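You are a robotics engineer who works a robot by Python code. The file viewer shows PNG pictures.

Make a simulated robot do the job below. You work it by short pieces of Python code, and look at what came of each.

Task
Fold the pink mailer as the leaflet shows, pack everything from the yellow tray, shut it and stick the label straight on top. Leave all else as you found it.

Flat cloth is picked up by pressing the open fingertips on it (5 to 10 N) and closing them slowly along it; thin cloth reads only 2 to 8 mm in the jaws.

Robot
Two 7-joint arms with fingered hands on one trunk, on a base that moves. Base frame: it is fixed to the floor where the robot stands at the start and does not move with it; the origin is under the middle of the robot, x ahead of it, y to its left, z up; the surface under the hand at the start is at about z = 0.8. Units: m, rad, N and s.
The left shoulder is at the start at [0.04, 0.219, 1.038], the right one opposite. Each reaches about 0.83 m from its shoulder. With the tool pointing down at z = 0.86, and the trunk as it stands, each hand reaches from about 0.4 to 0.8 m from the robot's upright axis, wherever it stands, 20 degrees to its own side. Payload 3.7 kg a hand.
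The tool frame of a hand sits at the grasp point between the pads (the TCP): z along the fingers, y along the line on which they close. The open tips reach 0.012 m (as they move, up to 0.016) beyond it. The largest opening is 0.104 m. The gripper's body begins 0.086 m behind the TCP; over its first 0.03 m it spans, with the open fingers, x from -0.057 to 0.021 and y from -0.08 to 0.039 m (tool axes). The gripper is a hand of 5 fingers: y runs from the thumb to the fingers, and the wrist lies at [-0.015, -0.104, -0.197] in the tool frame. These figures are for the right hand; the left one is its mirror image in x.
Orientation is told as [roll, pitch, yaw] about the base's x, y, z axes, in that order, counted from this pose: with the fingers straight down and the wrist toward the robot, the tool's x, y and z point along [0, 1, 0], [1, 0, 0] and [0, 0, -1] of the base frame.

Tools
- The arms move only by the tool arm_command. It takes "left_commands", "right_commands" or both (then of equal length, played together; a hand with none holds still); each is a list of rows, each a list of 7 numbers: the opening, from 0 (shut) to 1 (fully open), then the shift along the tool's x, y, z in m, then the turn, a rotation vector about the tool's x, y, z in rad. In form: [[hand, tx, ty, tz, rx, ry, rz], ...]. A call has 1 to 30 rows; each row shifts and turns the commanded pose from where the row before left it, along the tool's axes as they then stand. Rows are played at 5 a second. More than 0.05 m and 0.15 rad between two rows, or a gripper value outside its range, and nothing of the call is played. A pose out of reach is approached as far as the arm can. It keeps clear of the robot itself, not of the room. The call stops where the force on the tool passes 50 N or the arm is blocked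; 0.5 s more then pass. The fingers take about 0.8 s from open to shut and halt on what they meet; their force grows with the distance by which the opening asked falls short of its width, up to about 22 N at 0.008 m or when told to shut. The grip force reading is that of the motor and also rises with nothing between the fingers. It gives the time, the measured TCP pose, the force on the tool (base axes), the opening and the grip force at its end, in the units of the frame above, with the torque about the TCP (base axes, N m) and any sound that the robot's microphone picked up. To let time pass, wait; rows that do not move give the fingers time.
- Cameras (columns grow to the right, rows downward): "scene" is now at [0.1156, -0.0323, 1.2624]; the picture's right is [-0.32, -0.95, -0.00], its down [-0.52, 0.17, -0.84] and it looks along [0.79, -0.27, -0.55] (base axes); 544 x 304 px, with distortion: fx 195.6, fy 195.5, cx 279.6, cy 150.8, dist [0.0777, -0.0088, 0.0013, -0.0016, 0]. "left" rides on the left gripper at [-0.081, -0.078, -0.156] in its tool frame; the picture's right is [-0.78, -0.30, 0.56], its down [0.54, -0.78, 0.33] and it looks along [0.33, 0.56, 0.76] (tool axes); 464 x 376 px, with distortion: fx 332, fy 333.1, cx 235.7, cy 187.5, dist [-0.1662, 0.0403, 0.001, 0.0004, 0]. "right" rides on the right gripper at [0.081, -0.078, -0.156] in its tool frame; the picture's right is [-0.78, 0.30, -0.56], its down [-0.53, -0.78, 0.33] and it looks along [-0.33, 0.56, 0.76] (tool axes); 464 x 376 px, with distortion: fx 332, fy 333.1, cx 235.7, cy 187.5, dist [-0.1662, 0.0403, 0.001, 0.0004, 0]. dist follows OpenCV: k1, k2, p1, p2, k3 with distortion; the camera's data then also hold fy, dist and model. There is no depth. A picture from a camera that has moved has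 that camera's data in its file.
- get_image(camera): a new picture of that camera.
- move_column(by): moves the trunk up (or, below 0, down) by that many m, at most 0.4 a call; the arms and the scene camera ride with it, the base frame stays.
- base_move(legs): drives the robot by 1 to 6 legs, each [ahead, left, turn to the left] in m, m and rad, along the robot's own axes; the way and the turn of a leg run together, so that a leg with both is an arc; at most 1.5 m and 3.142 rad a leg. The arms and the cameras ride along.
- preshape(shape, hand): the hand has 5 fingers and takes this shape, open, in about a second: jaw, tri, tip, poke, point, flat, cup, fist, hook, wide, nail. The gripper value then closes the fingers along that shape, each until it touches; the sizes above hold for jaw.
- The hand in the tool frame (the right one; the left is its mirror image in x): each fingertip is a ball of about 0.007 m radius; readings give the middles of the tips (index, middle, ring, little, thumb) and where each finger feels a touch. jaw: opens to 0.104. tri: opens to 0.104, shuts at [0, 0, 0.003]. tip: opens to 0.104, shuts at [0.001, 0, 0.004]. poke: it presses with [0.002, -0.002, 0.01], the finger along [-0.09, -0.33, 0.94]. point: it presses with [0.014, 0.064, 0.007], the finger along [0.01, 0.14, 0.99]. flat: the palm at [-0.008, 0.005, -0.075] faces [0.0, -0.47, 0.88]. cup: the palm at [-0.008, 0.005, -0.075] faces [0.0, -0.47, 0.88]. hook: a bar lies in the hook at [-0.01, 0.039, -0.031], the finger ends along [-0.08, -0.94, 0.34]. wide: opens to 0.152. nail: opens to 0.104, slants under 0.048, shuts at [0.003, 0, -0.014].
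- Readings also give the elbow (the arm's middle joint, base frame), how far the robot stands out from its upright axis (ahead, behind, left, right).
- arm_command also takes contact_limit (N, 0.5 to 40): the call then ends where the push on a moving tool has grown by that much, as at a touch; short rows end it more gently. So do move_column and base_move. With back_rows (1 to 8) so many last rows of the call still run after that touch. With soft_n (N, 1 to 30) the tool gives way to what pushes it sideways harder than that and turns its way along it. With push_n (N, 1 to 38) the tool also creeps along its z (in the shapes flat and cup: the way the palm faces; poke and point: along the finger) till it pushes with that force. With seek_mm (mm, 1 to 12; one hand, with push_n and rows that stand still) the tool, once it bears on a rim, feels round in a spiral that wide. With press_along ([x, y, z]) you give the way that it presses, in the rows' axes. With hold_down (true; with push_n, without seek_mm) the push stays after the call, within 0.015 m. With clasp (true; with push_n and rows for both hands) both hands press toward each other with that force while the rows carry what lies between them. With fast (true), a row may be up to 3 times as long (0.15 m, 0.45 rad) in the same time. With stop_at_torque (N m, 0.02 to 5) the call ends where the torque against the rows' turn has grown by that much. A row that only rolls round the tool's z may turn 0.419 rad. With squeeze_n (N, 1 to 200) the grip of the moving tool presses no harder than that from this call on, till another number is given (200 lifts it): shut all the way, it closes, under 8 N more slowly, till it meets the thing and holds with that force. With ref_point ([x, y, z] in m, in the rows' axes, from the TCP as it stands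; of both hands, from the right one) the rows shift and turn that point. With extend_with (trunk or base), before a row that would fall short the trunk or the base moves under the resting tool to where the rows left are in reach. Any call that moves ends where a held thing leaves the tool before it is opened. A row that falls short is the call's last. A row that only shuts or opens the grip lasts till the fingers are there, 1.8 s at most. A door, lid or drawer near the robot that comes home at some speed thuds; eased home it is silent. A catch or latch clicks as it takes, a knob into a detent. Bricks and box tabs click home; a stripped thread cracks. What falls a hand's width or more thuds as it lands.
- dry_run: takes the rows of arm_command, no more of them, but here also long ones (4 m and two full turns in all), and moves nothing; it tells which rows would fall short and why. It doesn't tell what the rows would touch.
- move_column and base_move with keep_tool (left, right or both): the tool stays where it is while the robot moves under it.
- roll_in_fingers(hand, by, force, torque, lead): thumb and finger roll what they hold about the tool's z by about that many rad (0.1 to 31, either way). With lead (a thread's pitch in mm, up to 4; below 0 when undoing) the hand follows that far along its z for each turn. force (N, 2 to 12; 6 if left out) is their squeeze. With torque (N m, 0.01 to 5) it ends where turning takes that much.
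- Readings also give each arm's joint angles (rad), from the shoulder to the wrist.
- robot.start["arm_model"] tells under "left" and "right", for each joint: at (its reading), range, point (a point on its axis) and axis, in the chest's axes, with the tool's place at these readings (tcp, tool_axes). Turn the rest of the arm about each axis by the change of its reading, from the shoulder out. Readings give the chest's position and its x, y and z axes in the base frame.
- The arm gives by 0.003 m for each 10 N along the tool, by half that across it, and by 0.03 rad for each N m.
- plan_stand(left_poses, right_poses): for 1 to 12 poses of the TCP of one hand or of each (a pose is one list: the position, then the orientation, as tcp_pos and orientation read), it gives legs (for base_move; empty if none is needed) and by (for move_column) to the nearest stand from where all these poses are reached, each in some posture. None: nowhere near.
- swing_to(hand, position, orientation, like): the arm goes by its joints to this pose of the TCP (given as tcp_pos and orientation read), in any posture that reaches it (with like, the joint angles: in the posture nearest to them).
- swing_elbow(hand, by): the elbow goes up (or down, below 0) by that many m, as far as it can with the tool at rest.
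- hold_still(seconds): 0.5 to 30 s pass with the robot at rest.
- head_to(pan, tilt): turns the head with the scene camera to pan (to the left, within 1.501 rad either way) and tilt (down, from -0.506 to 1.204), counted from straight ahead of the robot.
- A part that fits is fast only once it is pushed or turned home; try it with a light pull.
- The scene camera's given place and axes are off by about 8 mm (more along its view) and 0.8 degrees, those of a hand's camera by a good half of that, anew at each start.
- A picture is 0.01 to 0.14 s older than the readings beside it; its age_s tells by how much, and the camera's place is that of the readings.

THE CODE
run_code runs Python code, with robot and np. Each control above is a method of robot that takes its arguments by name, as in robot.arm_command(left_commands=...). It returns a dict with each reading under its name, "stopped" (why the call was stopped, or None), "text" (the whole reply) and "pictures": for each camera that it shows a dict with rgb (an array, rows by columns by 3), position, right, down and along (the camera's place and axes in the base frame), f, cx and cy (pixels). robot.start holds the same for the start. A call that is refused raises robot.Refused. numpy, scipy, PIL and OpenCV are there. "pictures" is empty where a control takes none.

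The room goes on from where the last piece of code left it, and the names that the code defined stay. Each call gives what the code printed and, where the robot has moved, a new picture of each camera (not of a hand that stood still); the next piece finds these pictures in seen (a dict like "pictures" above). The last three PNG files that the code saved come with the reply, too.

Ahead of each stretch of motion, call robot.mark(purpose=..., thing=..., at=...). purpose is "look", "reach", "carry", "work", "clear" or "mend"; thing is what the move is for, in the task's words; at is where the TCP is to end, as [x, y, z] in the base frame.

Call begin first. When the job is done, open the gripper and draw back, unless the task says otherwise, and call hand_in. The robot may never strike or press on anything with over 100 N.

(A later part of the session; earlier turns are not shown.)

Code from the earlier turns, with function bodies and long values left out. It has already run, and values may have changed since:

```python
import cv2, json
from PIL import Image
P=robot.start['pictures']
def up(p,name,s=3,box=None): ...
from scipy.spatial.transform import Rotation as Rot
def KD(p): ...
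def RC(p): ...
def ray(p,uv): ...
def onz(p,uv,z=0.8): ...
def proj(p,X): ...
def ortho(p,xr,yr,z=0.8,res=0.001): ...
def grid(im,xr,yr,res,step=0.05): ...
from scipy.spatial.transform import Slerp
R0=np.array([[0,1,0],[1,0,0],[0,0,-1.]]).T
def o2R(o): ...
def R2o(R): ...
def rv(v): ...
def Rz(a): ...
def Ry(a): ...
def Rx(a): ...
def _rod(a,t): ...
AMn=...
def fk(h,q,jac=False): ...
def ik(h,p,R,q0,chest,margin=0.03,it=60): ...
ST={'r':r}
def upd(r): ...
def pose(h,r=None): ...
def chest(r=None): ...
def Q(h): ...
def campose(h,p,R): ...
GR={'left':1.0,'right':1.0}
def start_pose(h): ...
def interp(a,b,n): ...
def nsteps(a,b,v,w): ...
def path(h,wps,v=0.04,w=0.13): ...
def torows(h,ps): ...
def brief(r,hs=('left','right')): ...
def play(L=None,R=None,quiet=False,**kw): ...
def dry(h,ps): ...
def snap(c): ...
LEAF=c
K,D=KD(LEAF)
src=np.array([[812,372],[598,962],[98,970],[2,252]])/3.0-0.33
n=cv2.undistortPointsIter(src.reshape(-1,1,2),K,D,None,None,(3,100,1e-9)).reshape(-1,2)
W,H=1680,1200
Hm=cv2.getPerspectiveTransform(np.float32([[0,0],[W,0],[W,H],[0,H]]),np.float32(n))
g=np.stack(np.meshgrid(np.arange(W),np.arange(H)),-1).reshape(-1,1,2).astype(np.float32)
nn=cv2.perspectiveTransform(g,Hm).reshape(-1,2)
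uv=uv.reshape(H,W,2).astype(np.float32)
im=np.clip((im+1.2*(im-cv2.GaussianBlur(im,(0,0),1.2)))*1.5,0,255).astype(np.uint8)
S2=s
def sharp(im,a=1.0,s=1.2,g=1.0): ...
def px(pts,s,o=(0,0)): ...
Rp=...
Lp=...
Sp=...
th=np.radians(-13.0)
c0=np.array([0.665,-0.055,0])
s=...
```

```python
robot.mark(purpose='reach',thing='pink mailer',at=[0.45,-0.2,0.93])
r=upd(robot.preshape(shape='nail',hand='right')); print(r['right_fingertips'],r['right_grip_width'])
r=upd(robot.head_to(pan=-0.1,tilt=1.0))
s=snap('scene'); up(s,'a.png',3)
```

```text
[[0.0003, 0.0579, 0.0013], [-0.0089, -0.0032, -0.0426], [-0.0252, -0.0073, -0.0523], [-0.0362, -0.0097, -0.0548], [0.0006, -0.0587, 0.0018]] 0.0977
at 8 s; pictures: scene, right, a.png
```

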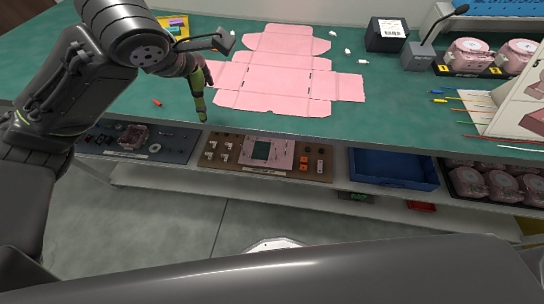

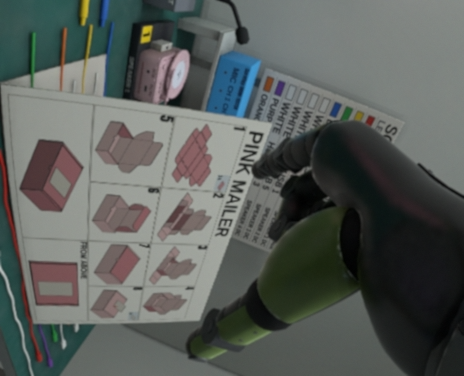

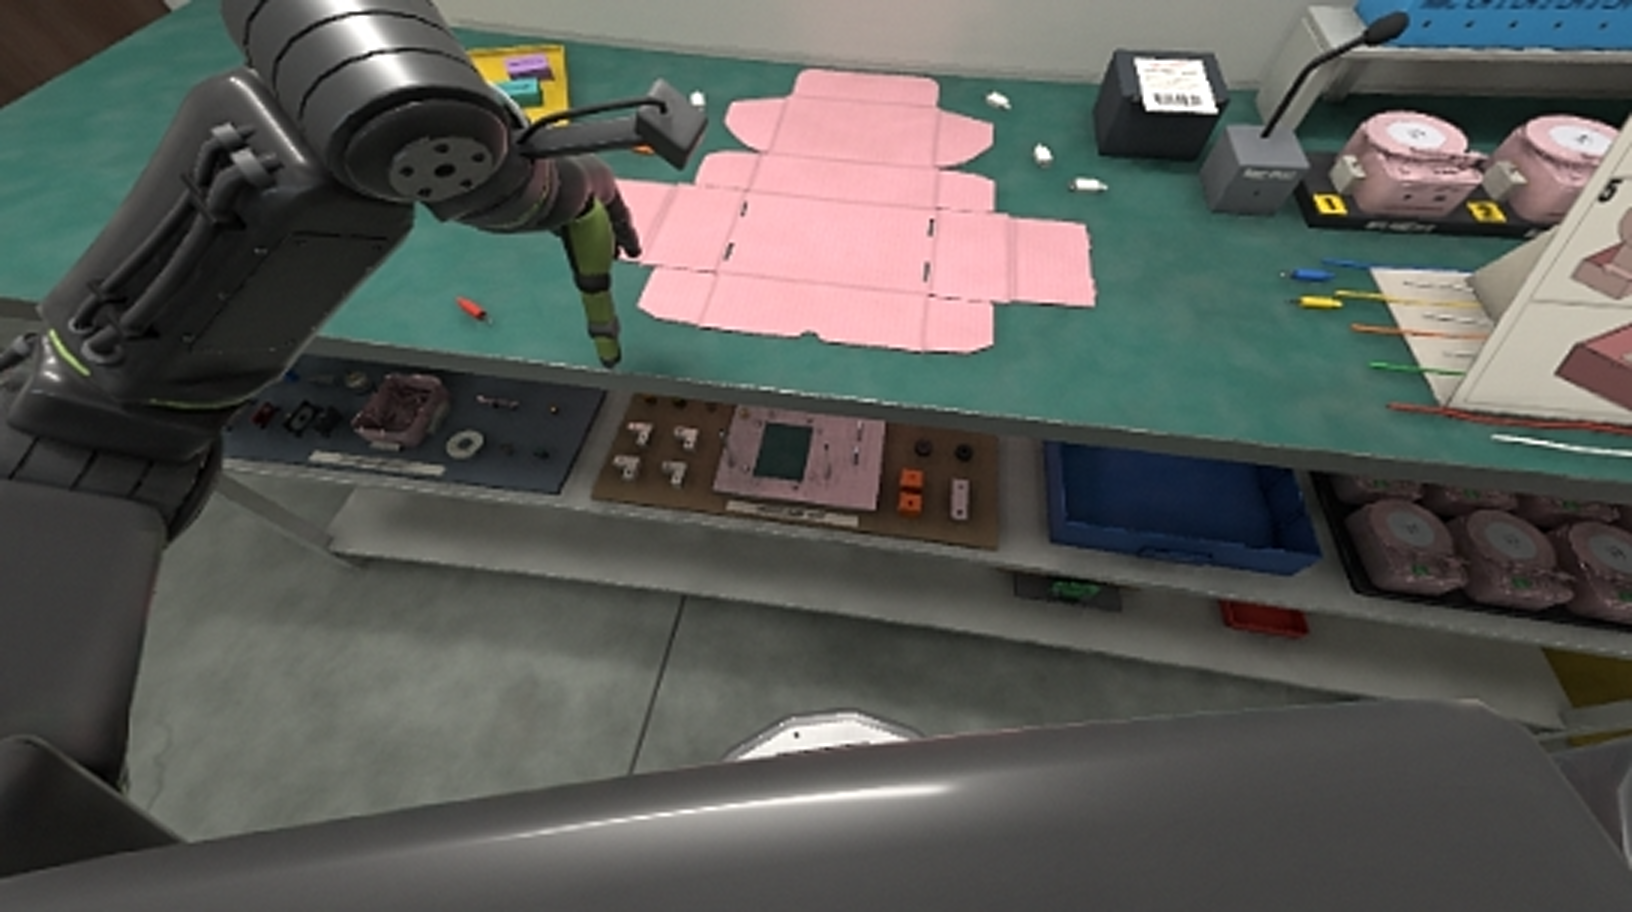

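```python
S3=s
print(onz(s,[[280,237]],0.2),onz(s,[[280,237]],0.3),onz(s,[[280,131]],0.8))
BX={'o':np.array([0.6635,-0.0567,0.8]),'th':np.radians(-13.2)}
def Wp(b): return BX['o']+np.array(b,float)@Rz(BX['th']).T
def Bp(w): return (np.array(w,float)-BX['o'])@Rz(BX['th'])
def BR_(yaw=0,tilt=0,side=0):
    """tool orientation in box frame (deg): yaw; tilt>0 raises the finger side (+y); side>0 turns about tool y"""
    return Rz(BX['th']+np.radians(yaw))@Ry(-np.radians(tilt))@Rx(np.radians(side))@R0
def feas(h,p,R,ch,n=12):
    best=None; rg=np.random.default_rng(1)
    for k in range(n):
        q0=AMn[h]['at']+(rg.normal(0,0.5,7) if k else 0)
        q,e,pts=ik(h,p,R,q0,ch)
        if e<1e-3:
            m=np.min(np.minimum(q-AMn[h]['rng'][:,0],AMn[h]['rng'][:,1]-q))
            if best is None or m>best[0]: best=(m,q,pts[3])
    return best
tests=[('right',[-0.14,0,0.005],(0,10,0)),('right',[-0.03,0,0.07],(0,10,0)),('right',[0.12,-0.17,0.005],(90,10,0)),('right',[0.12,-0.17,0.005],(60,10,0)),('right',[0.12,-0.10,0.005],(90,20,0)),
('right',[0.0,-0.27,0.005],(90,10,0)),('right',[-0.05,-0.2,0.005],(0,10,0)),('right',[0,-0.11,0.03],(90,0,0)),('right',[0,-0.11,0.17],(90,0,0)),('right',[0.07,0,0.29],(0,30,0)),('right',[0.35,0,0.005],(0,-10,0)),
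('left',[0,0.07,0.01],(-60,10,0)),('left',[-0.02,0.07,0.01],(-45,20,0))]
for d in(0.57,0.5):
  for hz in(0,0.1,0.18):
    ch=(Wp([-d,0,0.237+hz]),Rz(BX['th']))
    out=[]
    for h,b,a in tests:
        f=feas(h,Wp(b),BR_(*a),ch,6); out.append('--' if f is None else '%.2f'%f[0])
    print(d,hz,out)
```

```text
[[ 0.2627 -0.0266  0.2   ]] [[ 0.2464 -0.0249  0.3   ]] [[ 0.4335 -0.0433  0.8   ]]
0.57 0 ['0.38', '0.53', '--', '0.41', '--', '0.35', '0.45', '0.50', '0.29', '0.52', '--', '0.92', '0.72']
0.57 0.1 ['0.50', '0.69', '--', '--', '--', '0.45', '0.57', '0.65', '0.44', '0.68', '--', '0.94', '0.86']
0.57 0.18 ['0.52', '0.63', '--', '--', '--', '--', '0.75', '0.72', '0.56', '0.69', '--', '0.89', '1.05']
0.5 0 ['0.19', '0.40', '0.37', '0.87', '0.41', '0.46', '0.19', '0.55', '0.32', '0.36', '--', '0.71', '0.44']
0.5 0.1 ['0.32', '0.53', '--', '0.94', '--', '0.61', '0.33', '0.71', '0.48', '0.50', '--', '0.82', '0.58']
0.5 0.18 ['0.37', '0.55', '--', '0.72', '--', '0.69', '0.51', '0.84', '0.61', '0.53', '--', '0.98', '0.77']
at 8 s; pictures: none, as the robot has not moved
```

```python
tgt=Wp([-0.63,-0.015,0])[:2]; thb=BX['th']; print(tgt)
leg=Rz(-thb/2)[:2,:2]@(tgt-np.array([0.0005,0]))/np.sinc(thb/2/np.pi)
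robot.mark(purpose='reach',thing='pink mailer',at=Wp([0,0.035,0.05]).tolist())
r=upd(robot.base_move(legs=[[float(leg[0]),float(leg[1]),float(thb)]])); brief(r)
r=upd(robot.move_column(by=0.07))
r=upd(robot.head_to(pan=0,tilt=0.72)); print(r['text'])
CMD={}
```

```text
[0.0467 0.0726]
t 10.1 stopped: None
  left [0.5152 0.0944 0.9184] [ 0.002  0.001 -0.229] F [-0.4, 0.2, 0.7] T [0.03, -0.02, -0.02] w 0.1037 ff 0.1
  right [ 0.1905 -0.5189  1.0805] [-1.102  0.051 -0.05 ] F [0.0, -0.8, 0.0] T [0.01, -0.02, -0.01] w 0.0977 ff 0.0
t: 12.8
left_tcp_pos: [0.5167, 0.0949, 0.988]
left_orientation: [0.002, 0.001, -0.229]
left_force: [-0.4, -0.1, -0.4]
left_torque: [-0.02, -0.02, 0.0]
left_grip_width: 0.1037
left_finger_force: 0.0
left_shape: jaw
left_fingertips: [[-0.0044, 0.0582, 0.0034], [0.0114, 0.0586, 0.0039], [0.0273, 0.0606, 0.0004], [0.0421, 0.0573, -0.0189], [0.0007, -0.0596, 0.0016]]
left_joint angles: [1.18, 0.574, -0.82, 2.152, 0.855, -1.983, 1.087]
left_elbow: [0.4233, 0.3742, 1.0171]
right_tcp_pos: [0.192, -0.5178, 1.1512]
right_orientation: [-1.102, 0.051, -0.05]
right_force: [0.5, 0.5, -0.1]
right_torque: [-0.02, -0.02, -0.02]
right_grip_width: 0.0977
right_finger_force: 0.1
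right_shape: nail
right_fingertips: [[0.0003, 0.0579, 0.0013], [-0.0094, -0.0044, -0.0463], [-0.0252, -0.0069, -0.0551], [-0.0362, -0.008, -0.0611], [0.0005, -0.0591, 0.0014]]
right_joint angles: [1.484, 2.053, -0.801, 2.423, 1.094, -1.426, -0.258]
right_elbow: [-0.1568, -0.4023, 1.1354]
trunk travel left (down, up): [-0.346, 0.125]
robot x, y, heading: [0.0454, 0.0699, -0.231]
stands out: [0.528, 0.376, 0.454, 0.583]
chest position: [0.0476, 0.0719, 1.11]
chest axes: [[0.9738, -0.2273, -0.0002], [0.2273, 0.9738, 0.0012], [-0.0001, -0.0012, 1.0]]
head pan, tilt: [-0.002, 0.721]
at 13 s; pictures: scene, right, left
```

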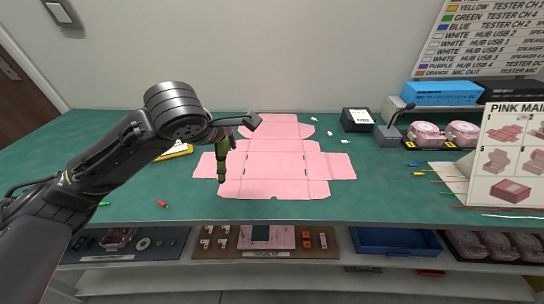

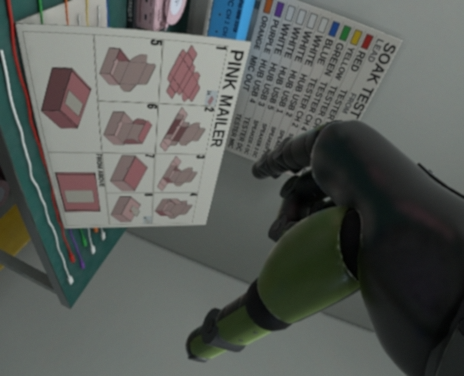

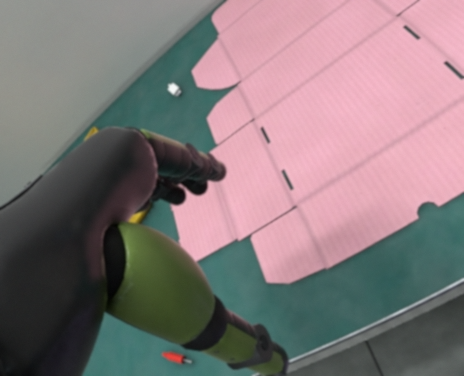

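```python
DM=dict(a=0.116,b=0.0755,H=0.082,ey=0.114,lid=0.142,ly=0.109,fl=0.069,ow=0.083,st=0.006,iw=0.082)
ANG=dict(F=0,B=0,eFR=0,eFL=0,eBR=0,eBL=0,lid=0,wR=0,wL=0,flap=0,oR=0,sR=0,iR=0,oL=0,sL=0,iL=0)
def T(R=np.eye(3),t=(0,0,0)):
    M=np.eye(4); M[:3,:3]=R; M[:3,3]=t; return M
def hinge(pt,az,ang):
    # child frame: x outward from the crease, z = inner face normal
    return T(Rz(np.radians(az))@Ry(-np.radians(ang)),(pt[0],pt[1],0))
def frames(A=None,D=None):
    A={**ANG,**(A or {})}; D=D or DM; F={}
    F['base']=T(t=(0,0,0.001))
    F['F']=F['base']@hinge((-D['b'],0),180,A['F']); F['B']=F['base']@hinge((D['b'],0),0,A['B'])
    F['eFR']=F['F']@hinge((0,D['ey']),90,A['eFR']); F['eFL']=F['F']@hinge((0,-D['ey']),-90,A['eFL'])
    F['eBL']=F['B']@hinge((0,D['ey']),90,A['eBL']); F['eBR']=F['B']@hinge((0,-D['ey']),-90,A['eBR'])
    F['lid']=F['B']@hinge((D['H'],0),0,A['lid']); F['flap']=F['lid']@hinge((D['lid'],0),0,A['flap'])
    F['wL']=F['lid']@hinge((0,D['ly']),90,A['wL']); F['wR']=F['lid']@hinge((0,-D['ly']),-90,A['wR'])
    for s,sg in(('L',1),('R',-1)):
        F['o'+s]=F['base']@hinge((0,sg*D['a']),90*sg,A['o'+s]); F['s'+s]=F['o'+s]@hinge((D['ow'],0),0,A['s'+s]); F['i'+s]=F['s'+s]@hinge((D['st'],0),0,A['i'+s])
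    return F
def polys(D=None):
    D=D or DM; a,b,H=D['a'],D['b'],D['H']; Pl={}
    Pl['base']=[(-b,-a),(b,-a),(b,a),(-b,a)]
    e=D['ey']; Pl['B']=[(0,-e),(H,-e),(H,e),(0,e)]
    Pl['F']=[(0,-e),(H,-e),(H,-0.011),(H-0.008,-0.008),(H-0.011,0),(H-0.008,0.008),(H,0.011),(H,e),(0,e)]
    ear=[(0,0.002),(0.066,0.002),(0.070,0.005),(0.070,0.063),(0.045,0.076),(0,0.080)]
    wing=[(0,0.002),(0.020,0.007),(0.038,0.019),(0.057,0.037),(0.076,0.060),(0.076,0.110),(0,0.140)]
    for k in('eFR','eBL'): Pl[k]=[(u,-v) for u,v in ear]
    for k in('eFL','eBR'): Pl[k]=ear
    Pl['wL']=[(u,-v) for u,v in wing]; Pl['wR']=wing
    l=D['ly']; Pl['lid']=[(0,-l),(D['lid'],-l),(D['lid'],l),(0,l)]
    f=D['fl']; Pl['flap']=[(0,-0.105),(f-0.012,-0.105),(f,-0.093),(f,0.093),(f-0.012,0.105),(0,0.105)]
    for s in'LR':
        Pl['o'+s]=[(0,-b),(D['ow'],-b),(D['ow'],b),(0,b)]; Pl['s'+s]=[(0,-0.0715),(D['st'],-0.0715),(D['st'],0.0715),(0,0.0715)]
        Pl['i'+s]=[(0,-0.0715),(D['iw'],-0.0685),(D['iw'],0.0685),(0,0.0715)]
    return {k:np.array(v) for k,v in Pl.items()}
def boxpolys(A=None,D=None):
    F=frames(A,D); return {k:Wp((F[k]@np.c_[v,np.zeros(len(v)),np.ones(len(v))].T).T[:,:3]) for k,v in polys(D).items()}
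def PP(panel,u,v,n=0,A=None):
    return Wp((frames(A)[panel]@np.array([u,v,n,1.]))[:3])
def drawlines(im,c,pts,s,o,col,closed=True,th=1):
    pts=np.array(pts); pts=np.r_[pts,pts[:1]] if closed else pts
    d=np.concatenate([np.linspace(a,b,8) for a,b in zip(pts[:-1],pts[1:])]); uv=proj(c,d); q=((uv-o+0.5)*s-0.5)
    for i in range(len(q)-1):
        if uv[i,0]>-5000 and uv[i+1,0]>-5000: cv2.line(im,tuple(np.round(q[i]).astype(int).tolist()),tuple(np.round(q[i+1]).astype(int).tolist()),col,th,cv2.LINE_AA)
def over(c,name,s=3,box=None,A=None,marks=None,model=True,g=1.0,only=None):
    im=sharp(c['rgb'],0.7,1.1,g); o=np.zeros(2)
    if box: im=im[box[1]:box[3],box[0]:box[2]]; o=np.array(box[:2],float)
    im=cv2.resize(np.ascontiguousarray(im),None,fx=s,fy=s,interpolation=cv2.INTER_CUBIC)
    if model:
        for k,v in boxpolys(A).items():
            if only is None or k in only: drawlines(im,c,v,s,o,(0,0,255))
    for m in (marks if marks is not None else []):
        q=(proj(c,m)[0]-o+0.5)*s-0.5
        if q[0]>-1000: cv2.circle(im,tuple(np.round(q).astype(int).tolist()),4,(255,255,0),1,cv2.LINE_AA)
    if name: Image.fromarray(im).save(name)
    return im
def tips(h,r=None):
    r=r or ST['r']; p,R=pose(h,r); return p+np.array(r[h+'_fingertips'])@R.T
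def avg(cn,n=4):
    cs=[snap(cn) for _ in range(n)]; c=cs[-1]; c['rgb']=np.mean([k['rgb'].astype(float) for k in cs],0).astype(np.uint8); return c
S4=avg('scene'); L4=avg('left')
over(S4,'a.png',7,(150,90,390,230),marks=list(tips('left')))
over(L4,'b.png',3,marks=list(tips('left')))
over(P['right'],'c.png',3,marks=list(tips('right',robot.start)))
```

```text
at 16 s; pictures: a.png, b.png, c.png
```

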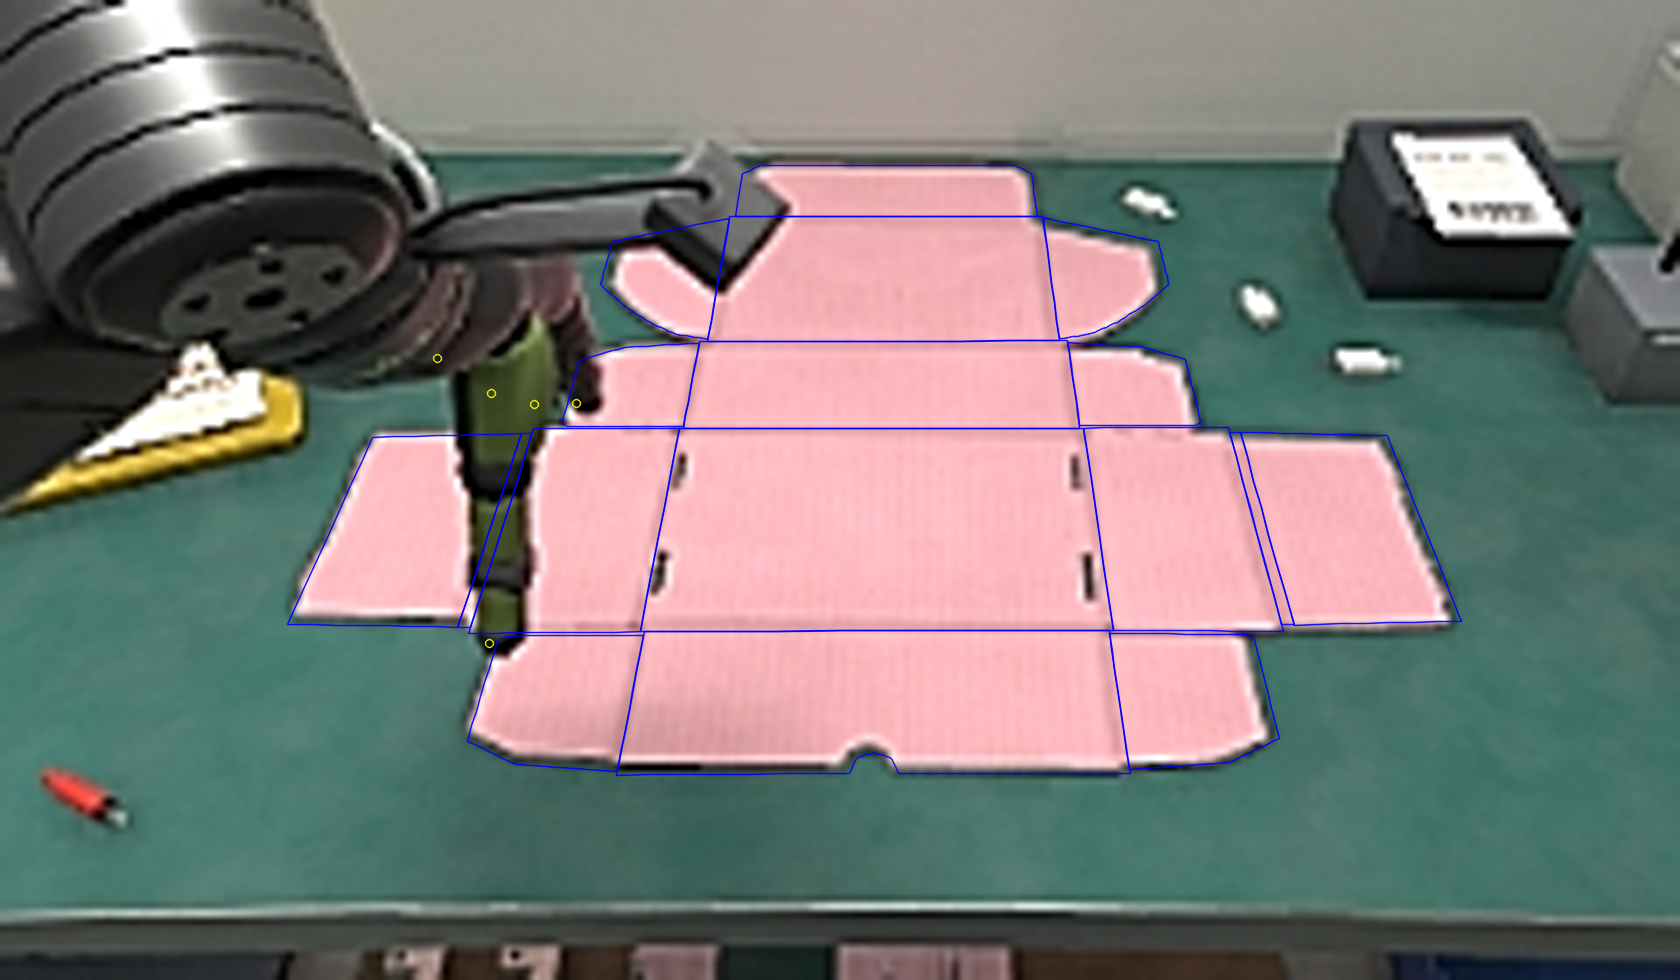

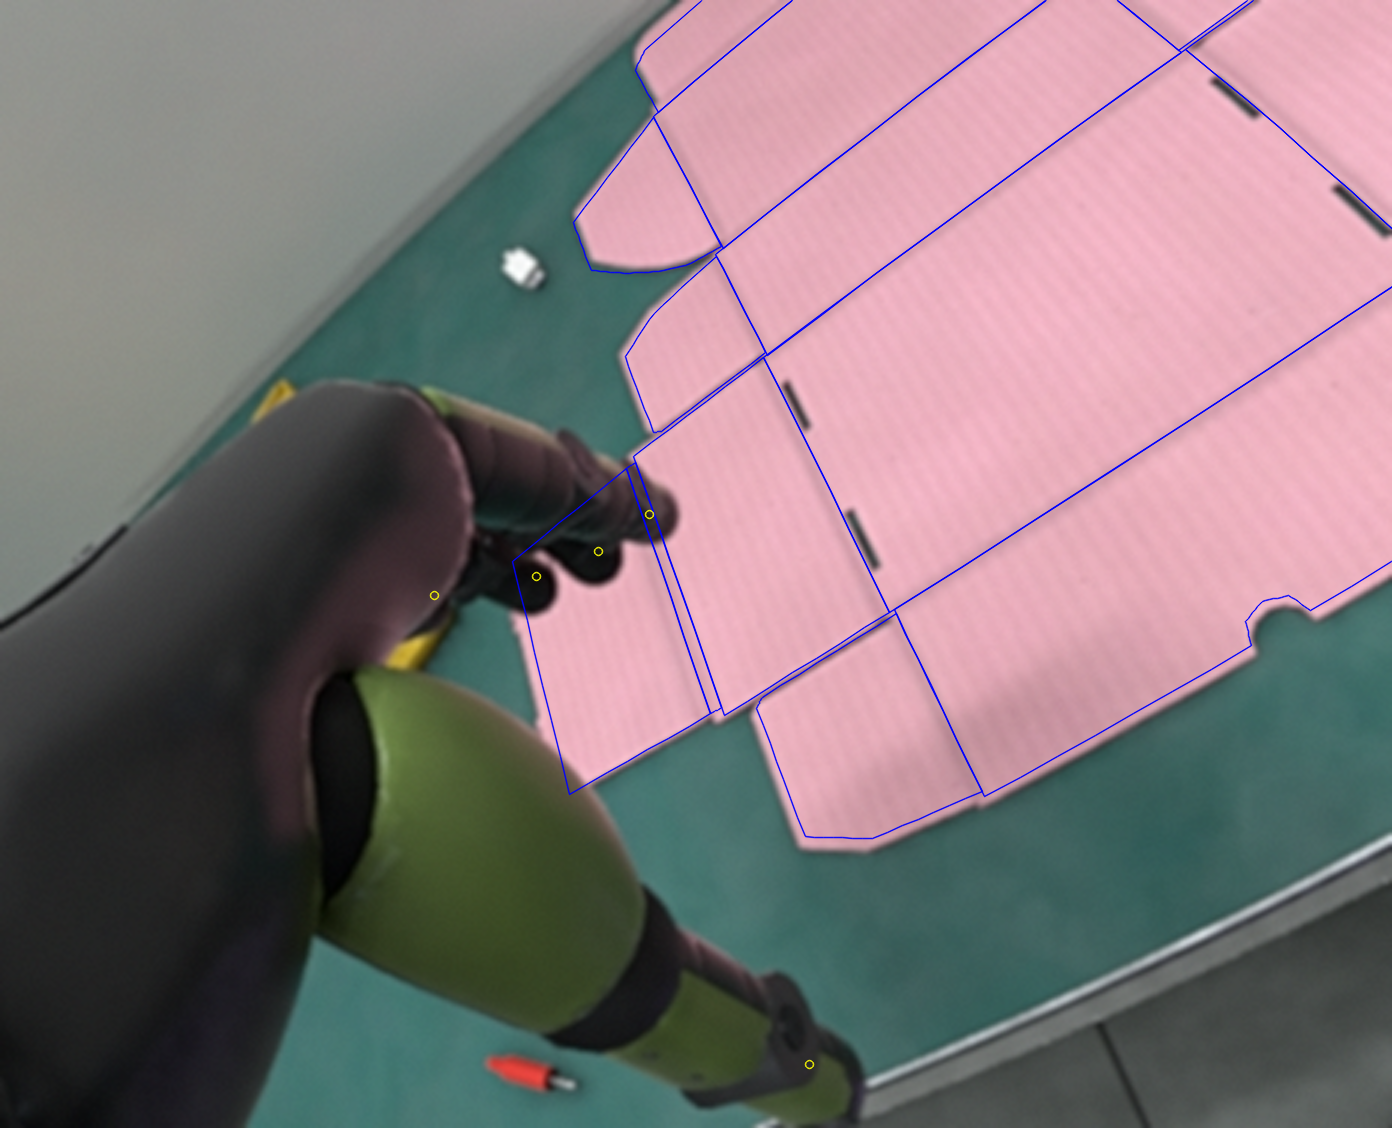

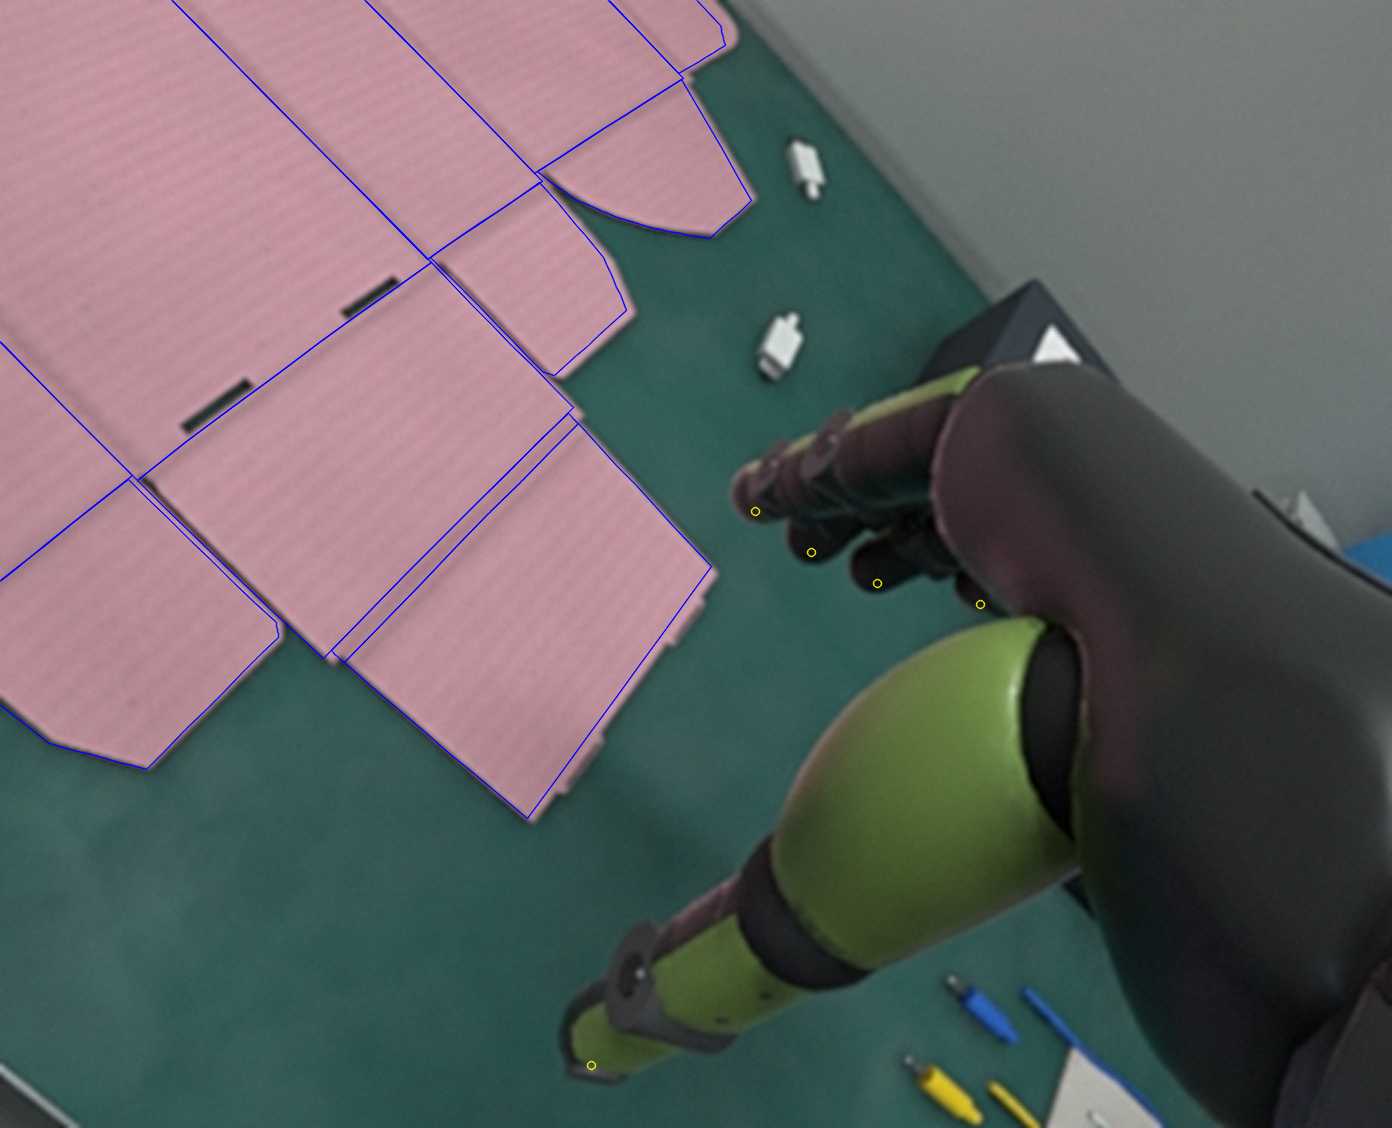

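```python
def sync(h,ps,n):
    p,R=start_pose(h); full=[(p,R,GR[h])]+ps; out=[]
    for t in np.arange(1,n+1)/n*len(ps):
        i=min(int(np.floor(t)),len(ps)-1); f=t-i; a,b=full[i],full[i+1]
        out.append((a[0]+(b[0]-a[0])*f,a[1]@rv(Rot.from_matrix(a[1].T@b[1]).as_rotvec()*f),a[2]+(b[2]-a[2])*f))
    return out
def both(Lp,Rp):
    n=max(len(Lp),len(Rp)); return sync('left',Lp,n),sync('right',Rp,n)
RL=BR_(-80,1)
Lp=path('left',[(Wp([0,0.035,0.035]),RL,0.9)])
Rp=path('right',[(Wp([-0.24,-0.10,0.07]),BR_(35,20),0.43)])
Lp,Rp=both(Lp,Rp); print(len(Lp))
r=robot.dry_run(left_commands=torows('left',Lp),right_commands=torows('right',Rp)); print(r['text'])
ps=path('right',[(Wp([-0.24,-0.10,0.07]),BR_(35,20),0.43),(Wp([-0.26,-0.07,0.0]),BR_(35,30),0.43),(Wp([-0.22,-0.07,0.0]),BR_(35,30),0.43),(Wp([-0.19,-0.07,0.06]),BR_(25,15),0.43),(Wp([-0.12,-0.07,0.06]),BR_(25,15),0.43)])
_=dry('right',ps)
```

```text
14
right hand would fall short: row 3, 4, 5, 6, 7, 8, 9, 10 (row 3: joint 4 at its end (1 is at the shoulder); short by 0.041 m and 0.087 rad; another posture of the arm reaches the last pose; with extend_with the robot looks for a place from which the rows are in reach)
left fingertips at the last pose, as now bent (base frame): [[0.662, -0.08, 0.834], [0.679, -0.082, 0.833], [0.696, -0.084, 0.837], [0.711, -0.081, 0.856], [0.674, 0.037, 0.833]]
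right fingertips at the last pose, as now bent (base frame): [[0.457, -0.078, 0.889], [0.391, -0.114, 0.914], [0.392, -0.131, 0.92], [0.393, -0.143, 0.926], [0.354, -0.119, 0.849]]
right right hand would fall short: row 3, 4, 5, 6, 7, 8, 9, 10 (row 3: joint 4 at its end (1 is at the shoulder); short by 0.041 m and 0.087 rad; another posture of the arm reaches the last pose; with extend_with the robot looks for a place from which the rows are in reach)
right fingertips at the last pose, as now bent (base frame): [[0.585, -0.085, 0.874], [0.516, -0.109, 0.905], [0.514, -0.125, 0.912], [0.514, -0.137, 0.918], [0.474, -0.108, 0.844]]
at 18 s; pictures: scene
```

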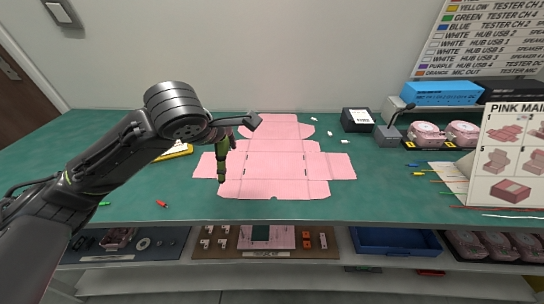

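```python
from scipy.interpolate import CubicSpline
from scipy.spatial.transform import RotationSpline
def curve(h,wps,v=0.04,w=0.125):
    p,R=start_pose(h); pts=[(p,R,GR[h])]
    for wp in wps:
        a=pts[-1]; pts.append((np.array(wp[0],float),wp[1] if wp[1] is not None else a[1],wp[2] if len(wp)>2 and wp[2] is not None else a[2]))
    d=[max(np.linalg.norm(b[0]-a[0])/v,Rot.from_matrix(a[1].T@b[1]).magnitude()/w,0.3) for a,b in zip(pts[:-1],pts[1:])]
    t=np.r_[0,np.cumsum(d)]
    from scipy.interpolate import PchipInterpolator
    cs=PchipInterpolator(t,np.array([a[0] for a in pts])); sl=Slerp(t,Rot.from_matrix([a[1] for a in pts]))
    n=int(np.ceil(t[-1]))
    while True:
        tt=np.linspace(0,t[-1],n+1); X=cs(tt); RR=sl(np.clip(tt,0,t[-1]))
        if np.linalg.norm(np.diff(X,axis=0),axis=1).max()<min(0.049,v*1.25): break
        n+=1
    g=np.interp(tt,t,[a[2] for a in pts])
    return [(X[i],RR[i].as_matrix(),g[i]) for i in range(1,n+1)]
Lp=curve('left',[(Wp([0,0.035,0.035]),RL,0.9)])
Rp=curve('right',[([0.40,-0.42,1.04],o2R([-0.65,-0.15,0.1]),0.7),(Wp([-0.24,-0.10,0.07]),BR_(35,20),0.43)])
Lp,Rp=both(Lp,Rp); print(len(Lp))
r=robot.dry_run(left_commands=torows('left',Lp),right_commands=torows('right',Rp)); print(r['text'])
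if 'every row is in reach' in r['text'] and 'short' not in r['text']:
    robot.mark(purpose='reach',thing='pink mailer',at=Wp([0,0.035,0.012]).tolist())
    r=play(Lp,Rp); print(r['right_fingertips'],r['left_fingertips'])
    S5=avg('scene');L5=avg('left');R5=avg('right'); r5=r
    mk=list(tips('left'))+list(tips('right'))
    over(S5,'a.png',6,(150,80,420,260),marks=mk); over(L5,'b.png',3,marks=mk); over(R5,'c.png',3,marks=mk,g=1.2)
```

```text
16
every row is in reach
left fingertips at the last pose, as now bent (base frame): [[0.662, -0.08, 0.834], [0.679, -0.082, 0.833], [0.696, -0.084, 0.837], [0.711, -0.081, 0.856], [0.674, 0.037, 0.833]]
right fingertips at the last pose, as now bent (base frame): [[0.458, -0.078, 0.889], [0.391, -0.114, 0.914], [0.392, -0.131, 0.92], [0.393, -0.143, 0.926], [0.355, -0.119, 0.849]]
t 24.3 stopped: None
  left [ 0.6713 -0.0217  0.8354] [-0.006 -0.019 -1.623] F [-0.8, 0.2, 0.1] T [-0.02, 0.01, -0.01] w 0.0925 ff 0.2
  right [ 0.4082 -0.0988  0.87  ] [ 0.001 -0.349  0.379] F [0.3, 0.4, -0.4] T [0.02, 0.0, 0.0] w 0.0438 ff 0.1
  > left joints allow a turn about the tool's z of: [0.175, -2.618]
  > right joints allow a turn about the tool's z of: [0.175, -5.061]
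[[0.0003, 0.0292, -0.0131], [-0.0094, -0.0044, -0.0463], [-0.0252, -0.0069, -0.0551], [-0.0374, -0.0077, -0.0622], [0.0017, -0.0298, -0.0147]] [[-0.0061, 0.0539, 0.003], [0.0112, 0.0538, 0.005], [0.027, 0.0549, -0.0003], [0.043, 0.0548, -0.0173], [-0.0004, -0.0551, 0.0025]]
at 24 s; pictures: scene, right, left, a.png, b.png, c.png
```

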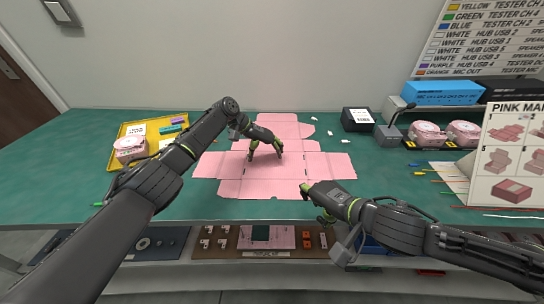

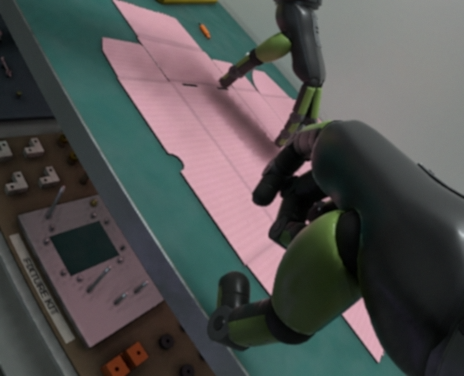

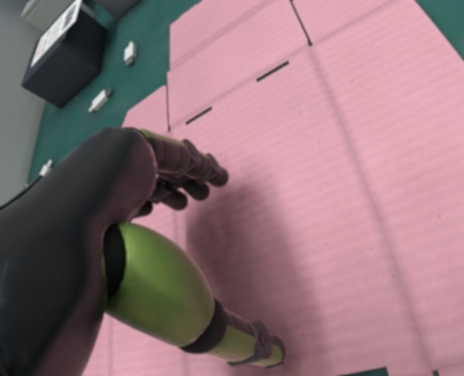

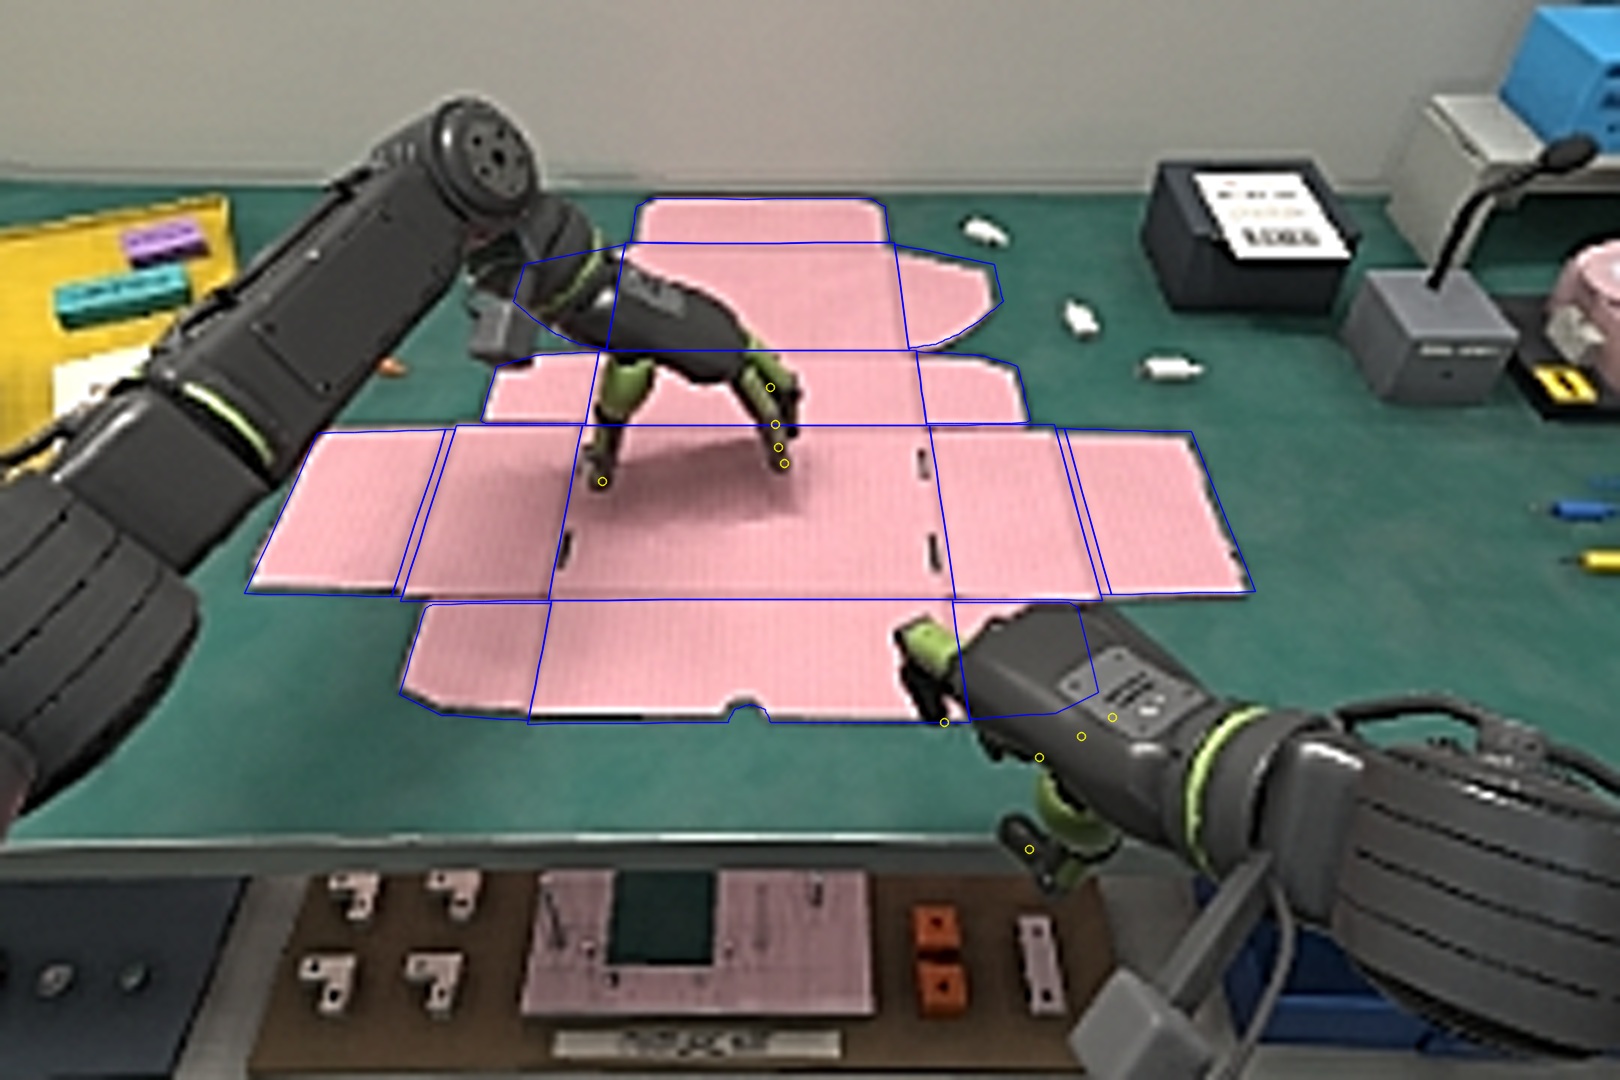

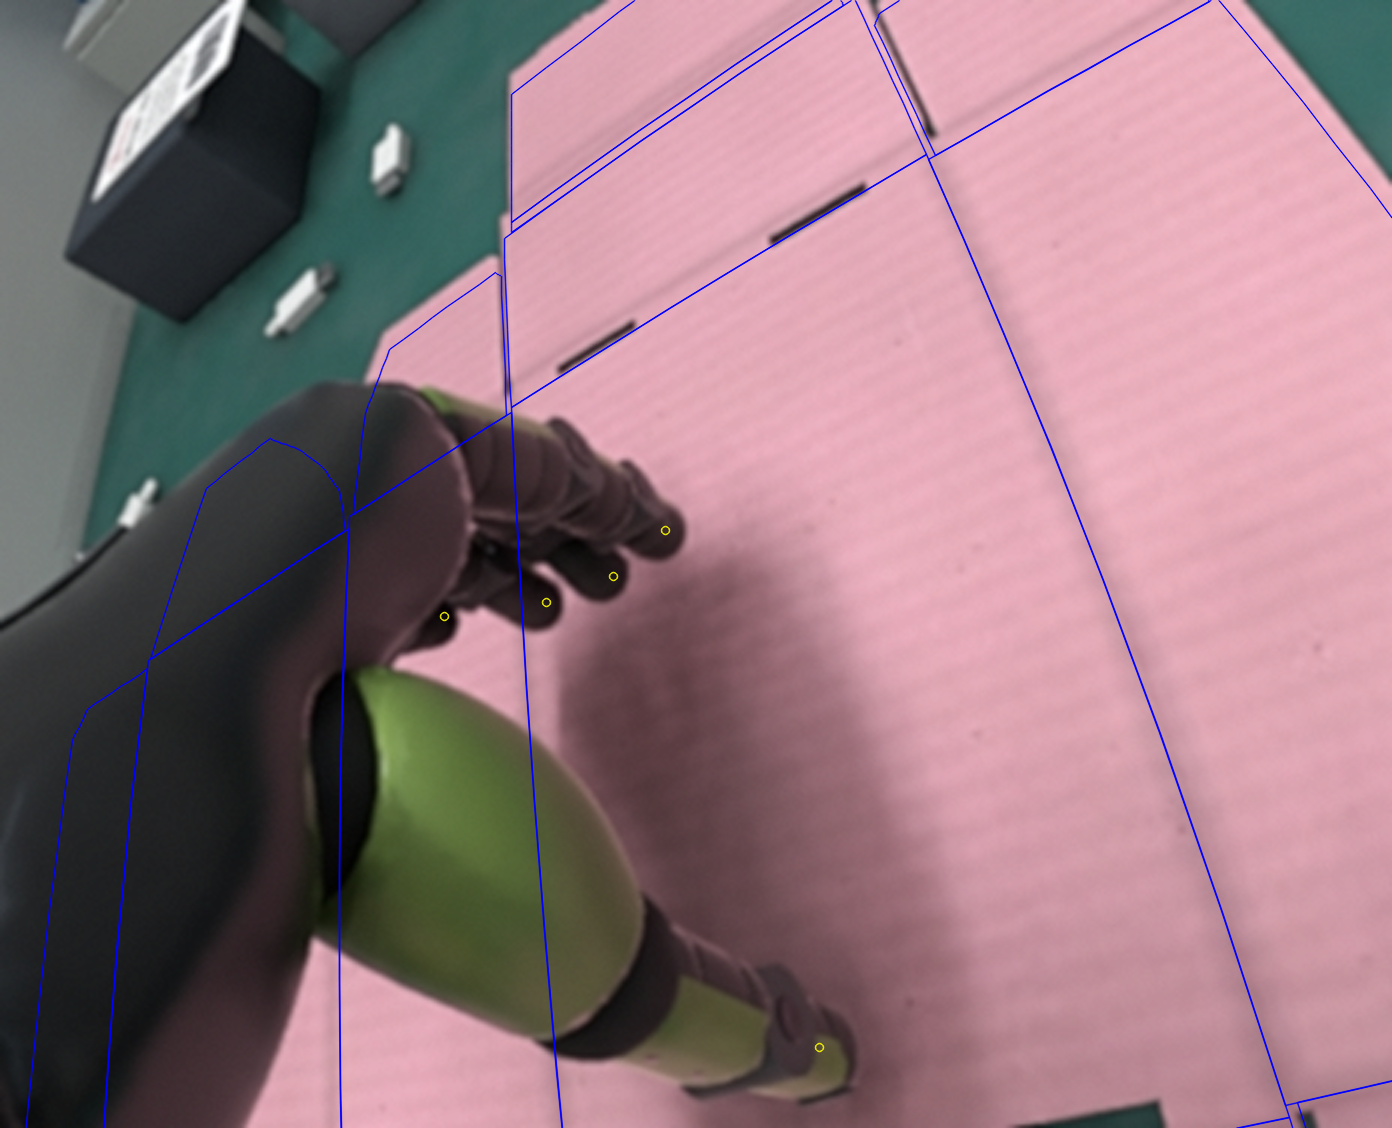

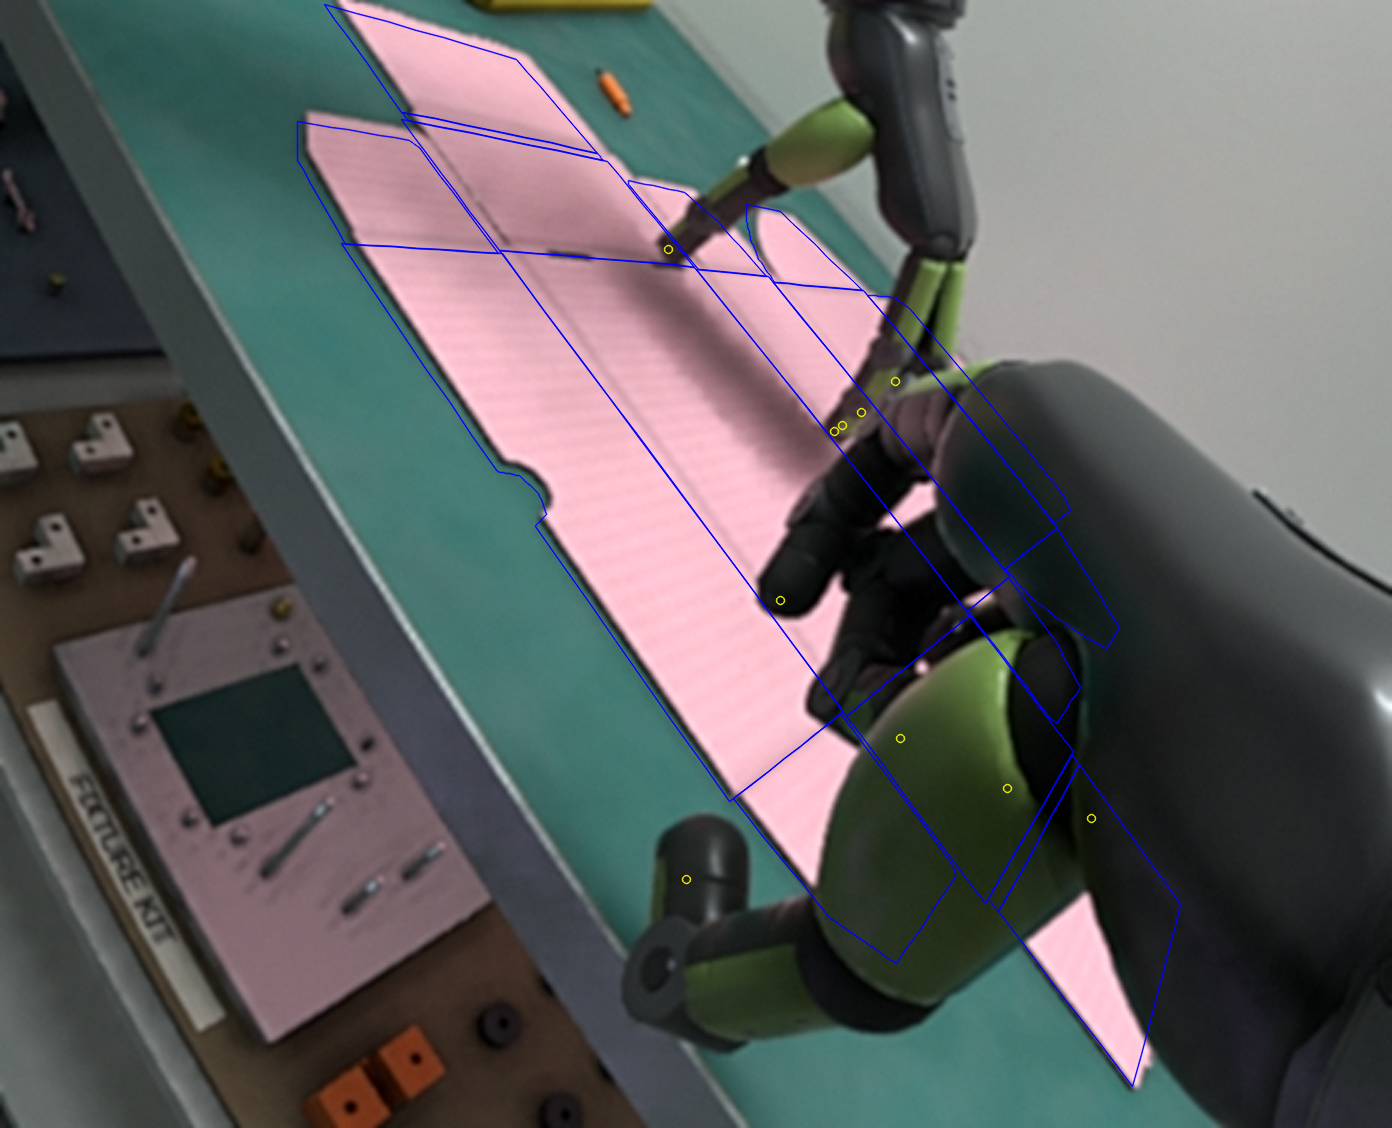

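```python
robot.mark(purpose='reach',thing='pink mailer',at=Wp([0,0.035,0.012]).tolist())
r=play(L=path('left',[(Wp([0,0.035,0.004]),RL)],v=0.004),contact_limit=3)
print(r['text']); print(Bp(tips('left')))
```

```text
off left [-0.0004 -0.0011  0.0101] 0.003
t 26.3 stopped: stopped in row 7 (left hand): the force on the tool changed by as much as was asked; the commanded pose now lies on the row's line, as far along as the tool got
  left [ 0.6711 -0.0237  0.8141] [ 0.002 -0.019 -1.625] F [0.6, -0.3, 0.8] T [0.03, 0.01, 0.03] w 0.0924 ff 0.1
  > left_touch: [-, [0.007, 0.0567, 0.0122], -, -, [0.0007, -0.0548, 0.0092]]
  > left joints allow a turn about the tool's z of: [0.0, -2.618]
  > stopped in row 7 (left hand): the force on the tool changed by as much as was asked; the commanded pose now lies on the row's line, as far along as the tool got
t: 26.3
left_tcp_pos: [0.6711, -0.0237, 0.8141]
left_orientation: [0.002, -0.019, -1.625]
left_force: [0.6, -0.3, 0.8]
left_torque: [0.03, 0.01, 0.03]
left_grip_width: 0.0924
left_finger_force: 0.1
left_shape: jaw
left_fingertips: [[-0.0061, 0.0539, 0.003], [0.0112, 0.0538, 0.005], [0.027, 0.0549, -0.0003], [0.043, 0.0548, -0.0173], [-0.0004, -0.0551, 0.0025]]
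left_touch: [-, [0.007, 0.0567, 0.0122], -, -, [0.0007, -0.0548, 0.0092]]
left_joint angles: [1.227, 0.124, -0.895, 0.6, 1.456, -1.288, -1.129]
left_elbow: [0.4374, 0.2296, 1.0146]
right_tcp_pos: [0.4085, -0.0988, 0.87]
right_orientation: [0.003, -0.349, 0.379]
right_force: [0.4, 0.0, 0.0]
right_torque: [0.0, -0.02, -0.05]
right_grip_width: 0.0438
right_finger_force: 0.1
right_shape: nail
right_fingertips: [[0.0003, 0.0292, -0.0131], [-0.0094, -0.0044, -0.0463], [-0.0252, -0.0069, -0.0551], [-0.0374, -0.0077, -0.0622], [0.0017, -0.0298, -0.0147]]
right_joint angles: [0.799, 0.979, -1.136, 2.473, 0.403, -1.033, 0.904]
right_elbow: [0.118, -0.4282, 0.9787]
left joints allow a turn about the tool's z of: [0.0, -2.618]
trunk travel left (down, up): [-0.345, 0.126]
robot x, y, heading: [0.0454, 0.0699, -0.231]
stands out: [0.695, 0.376, 0.318, 0.543]
chest position: [0.0492, 0.0708, 1.1081]
chest axes: [[0.9738, -0.2273, -0.0022], [0.2273, 0.9738, 0.0009], [0.0019, -0.0014, 1.0]]
head pan, tilt: [-0.002, 0.721]
stopped in row 7 (left hand): the force on the tool changed by as much as was asked; the commanded pose now lies on the row's line, as far along as the tool got
[[ 0.0033 -0.0203  0.0121]
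 [ 0.0203 -0.0172  0.0101]
 [ 0.0361 -0.0154  0.0155]
 [ 0.0517 -0.0122  0.0325]
 [-0.0102  0.088   0.0106]]
at 26 s; pictures: scene, left
```

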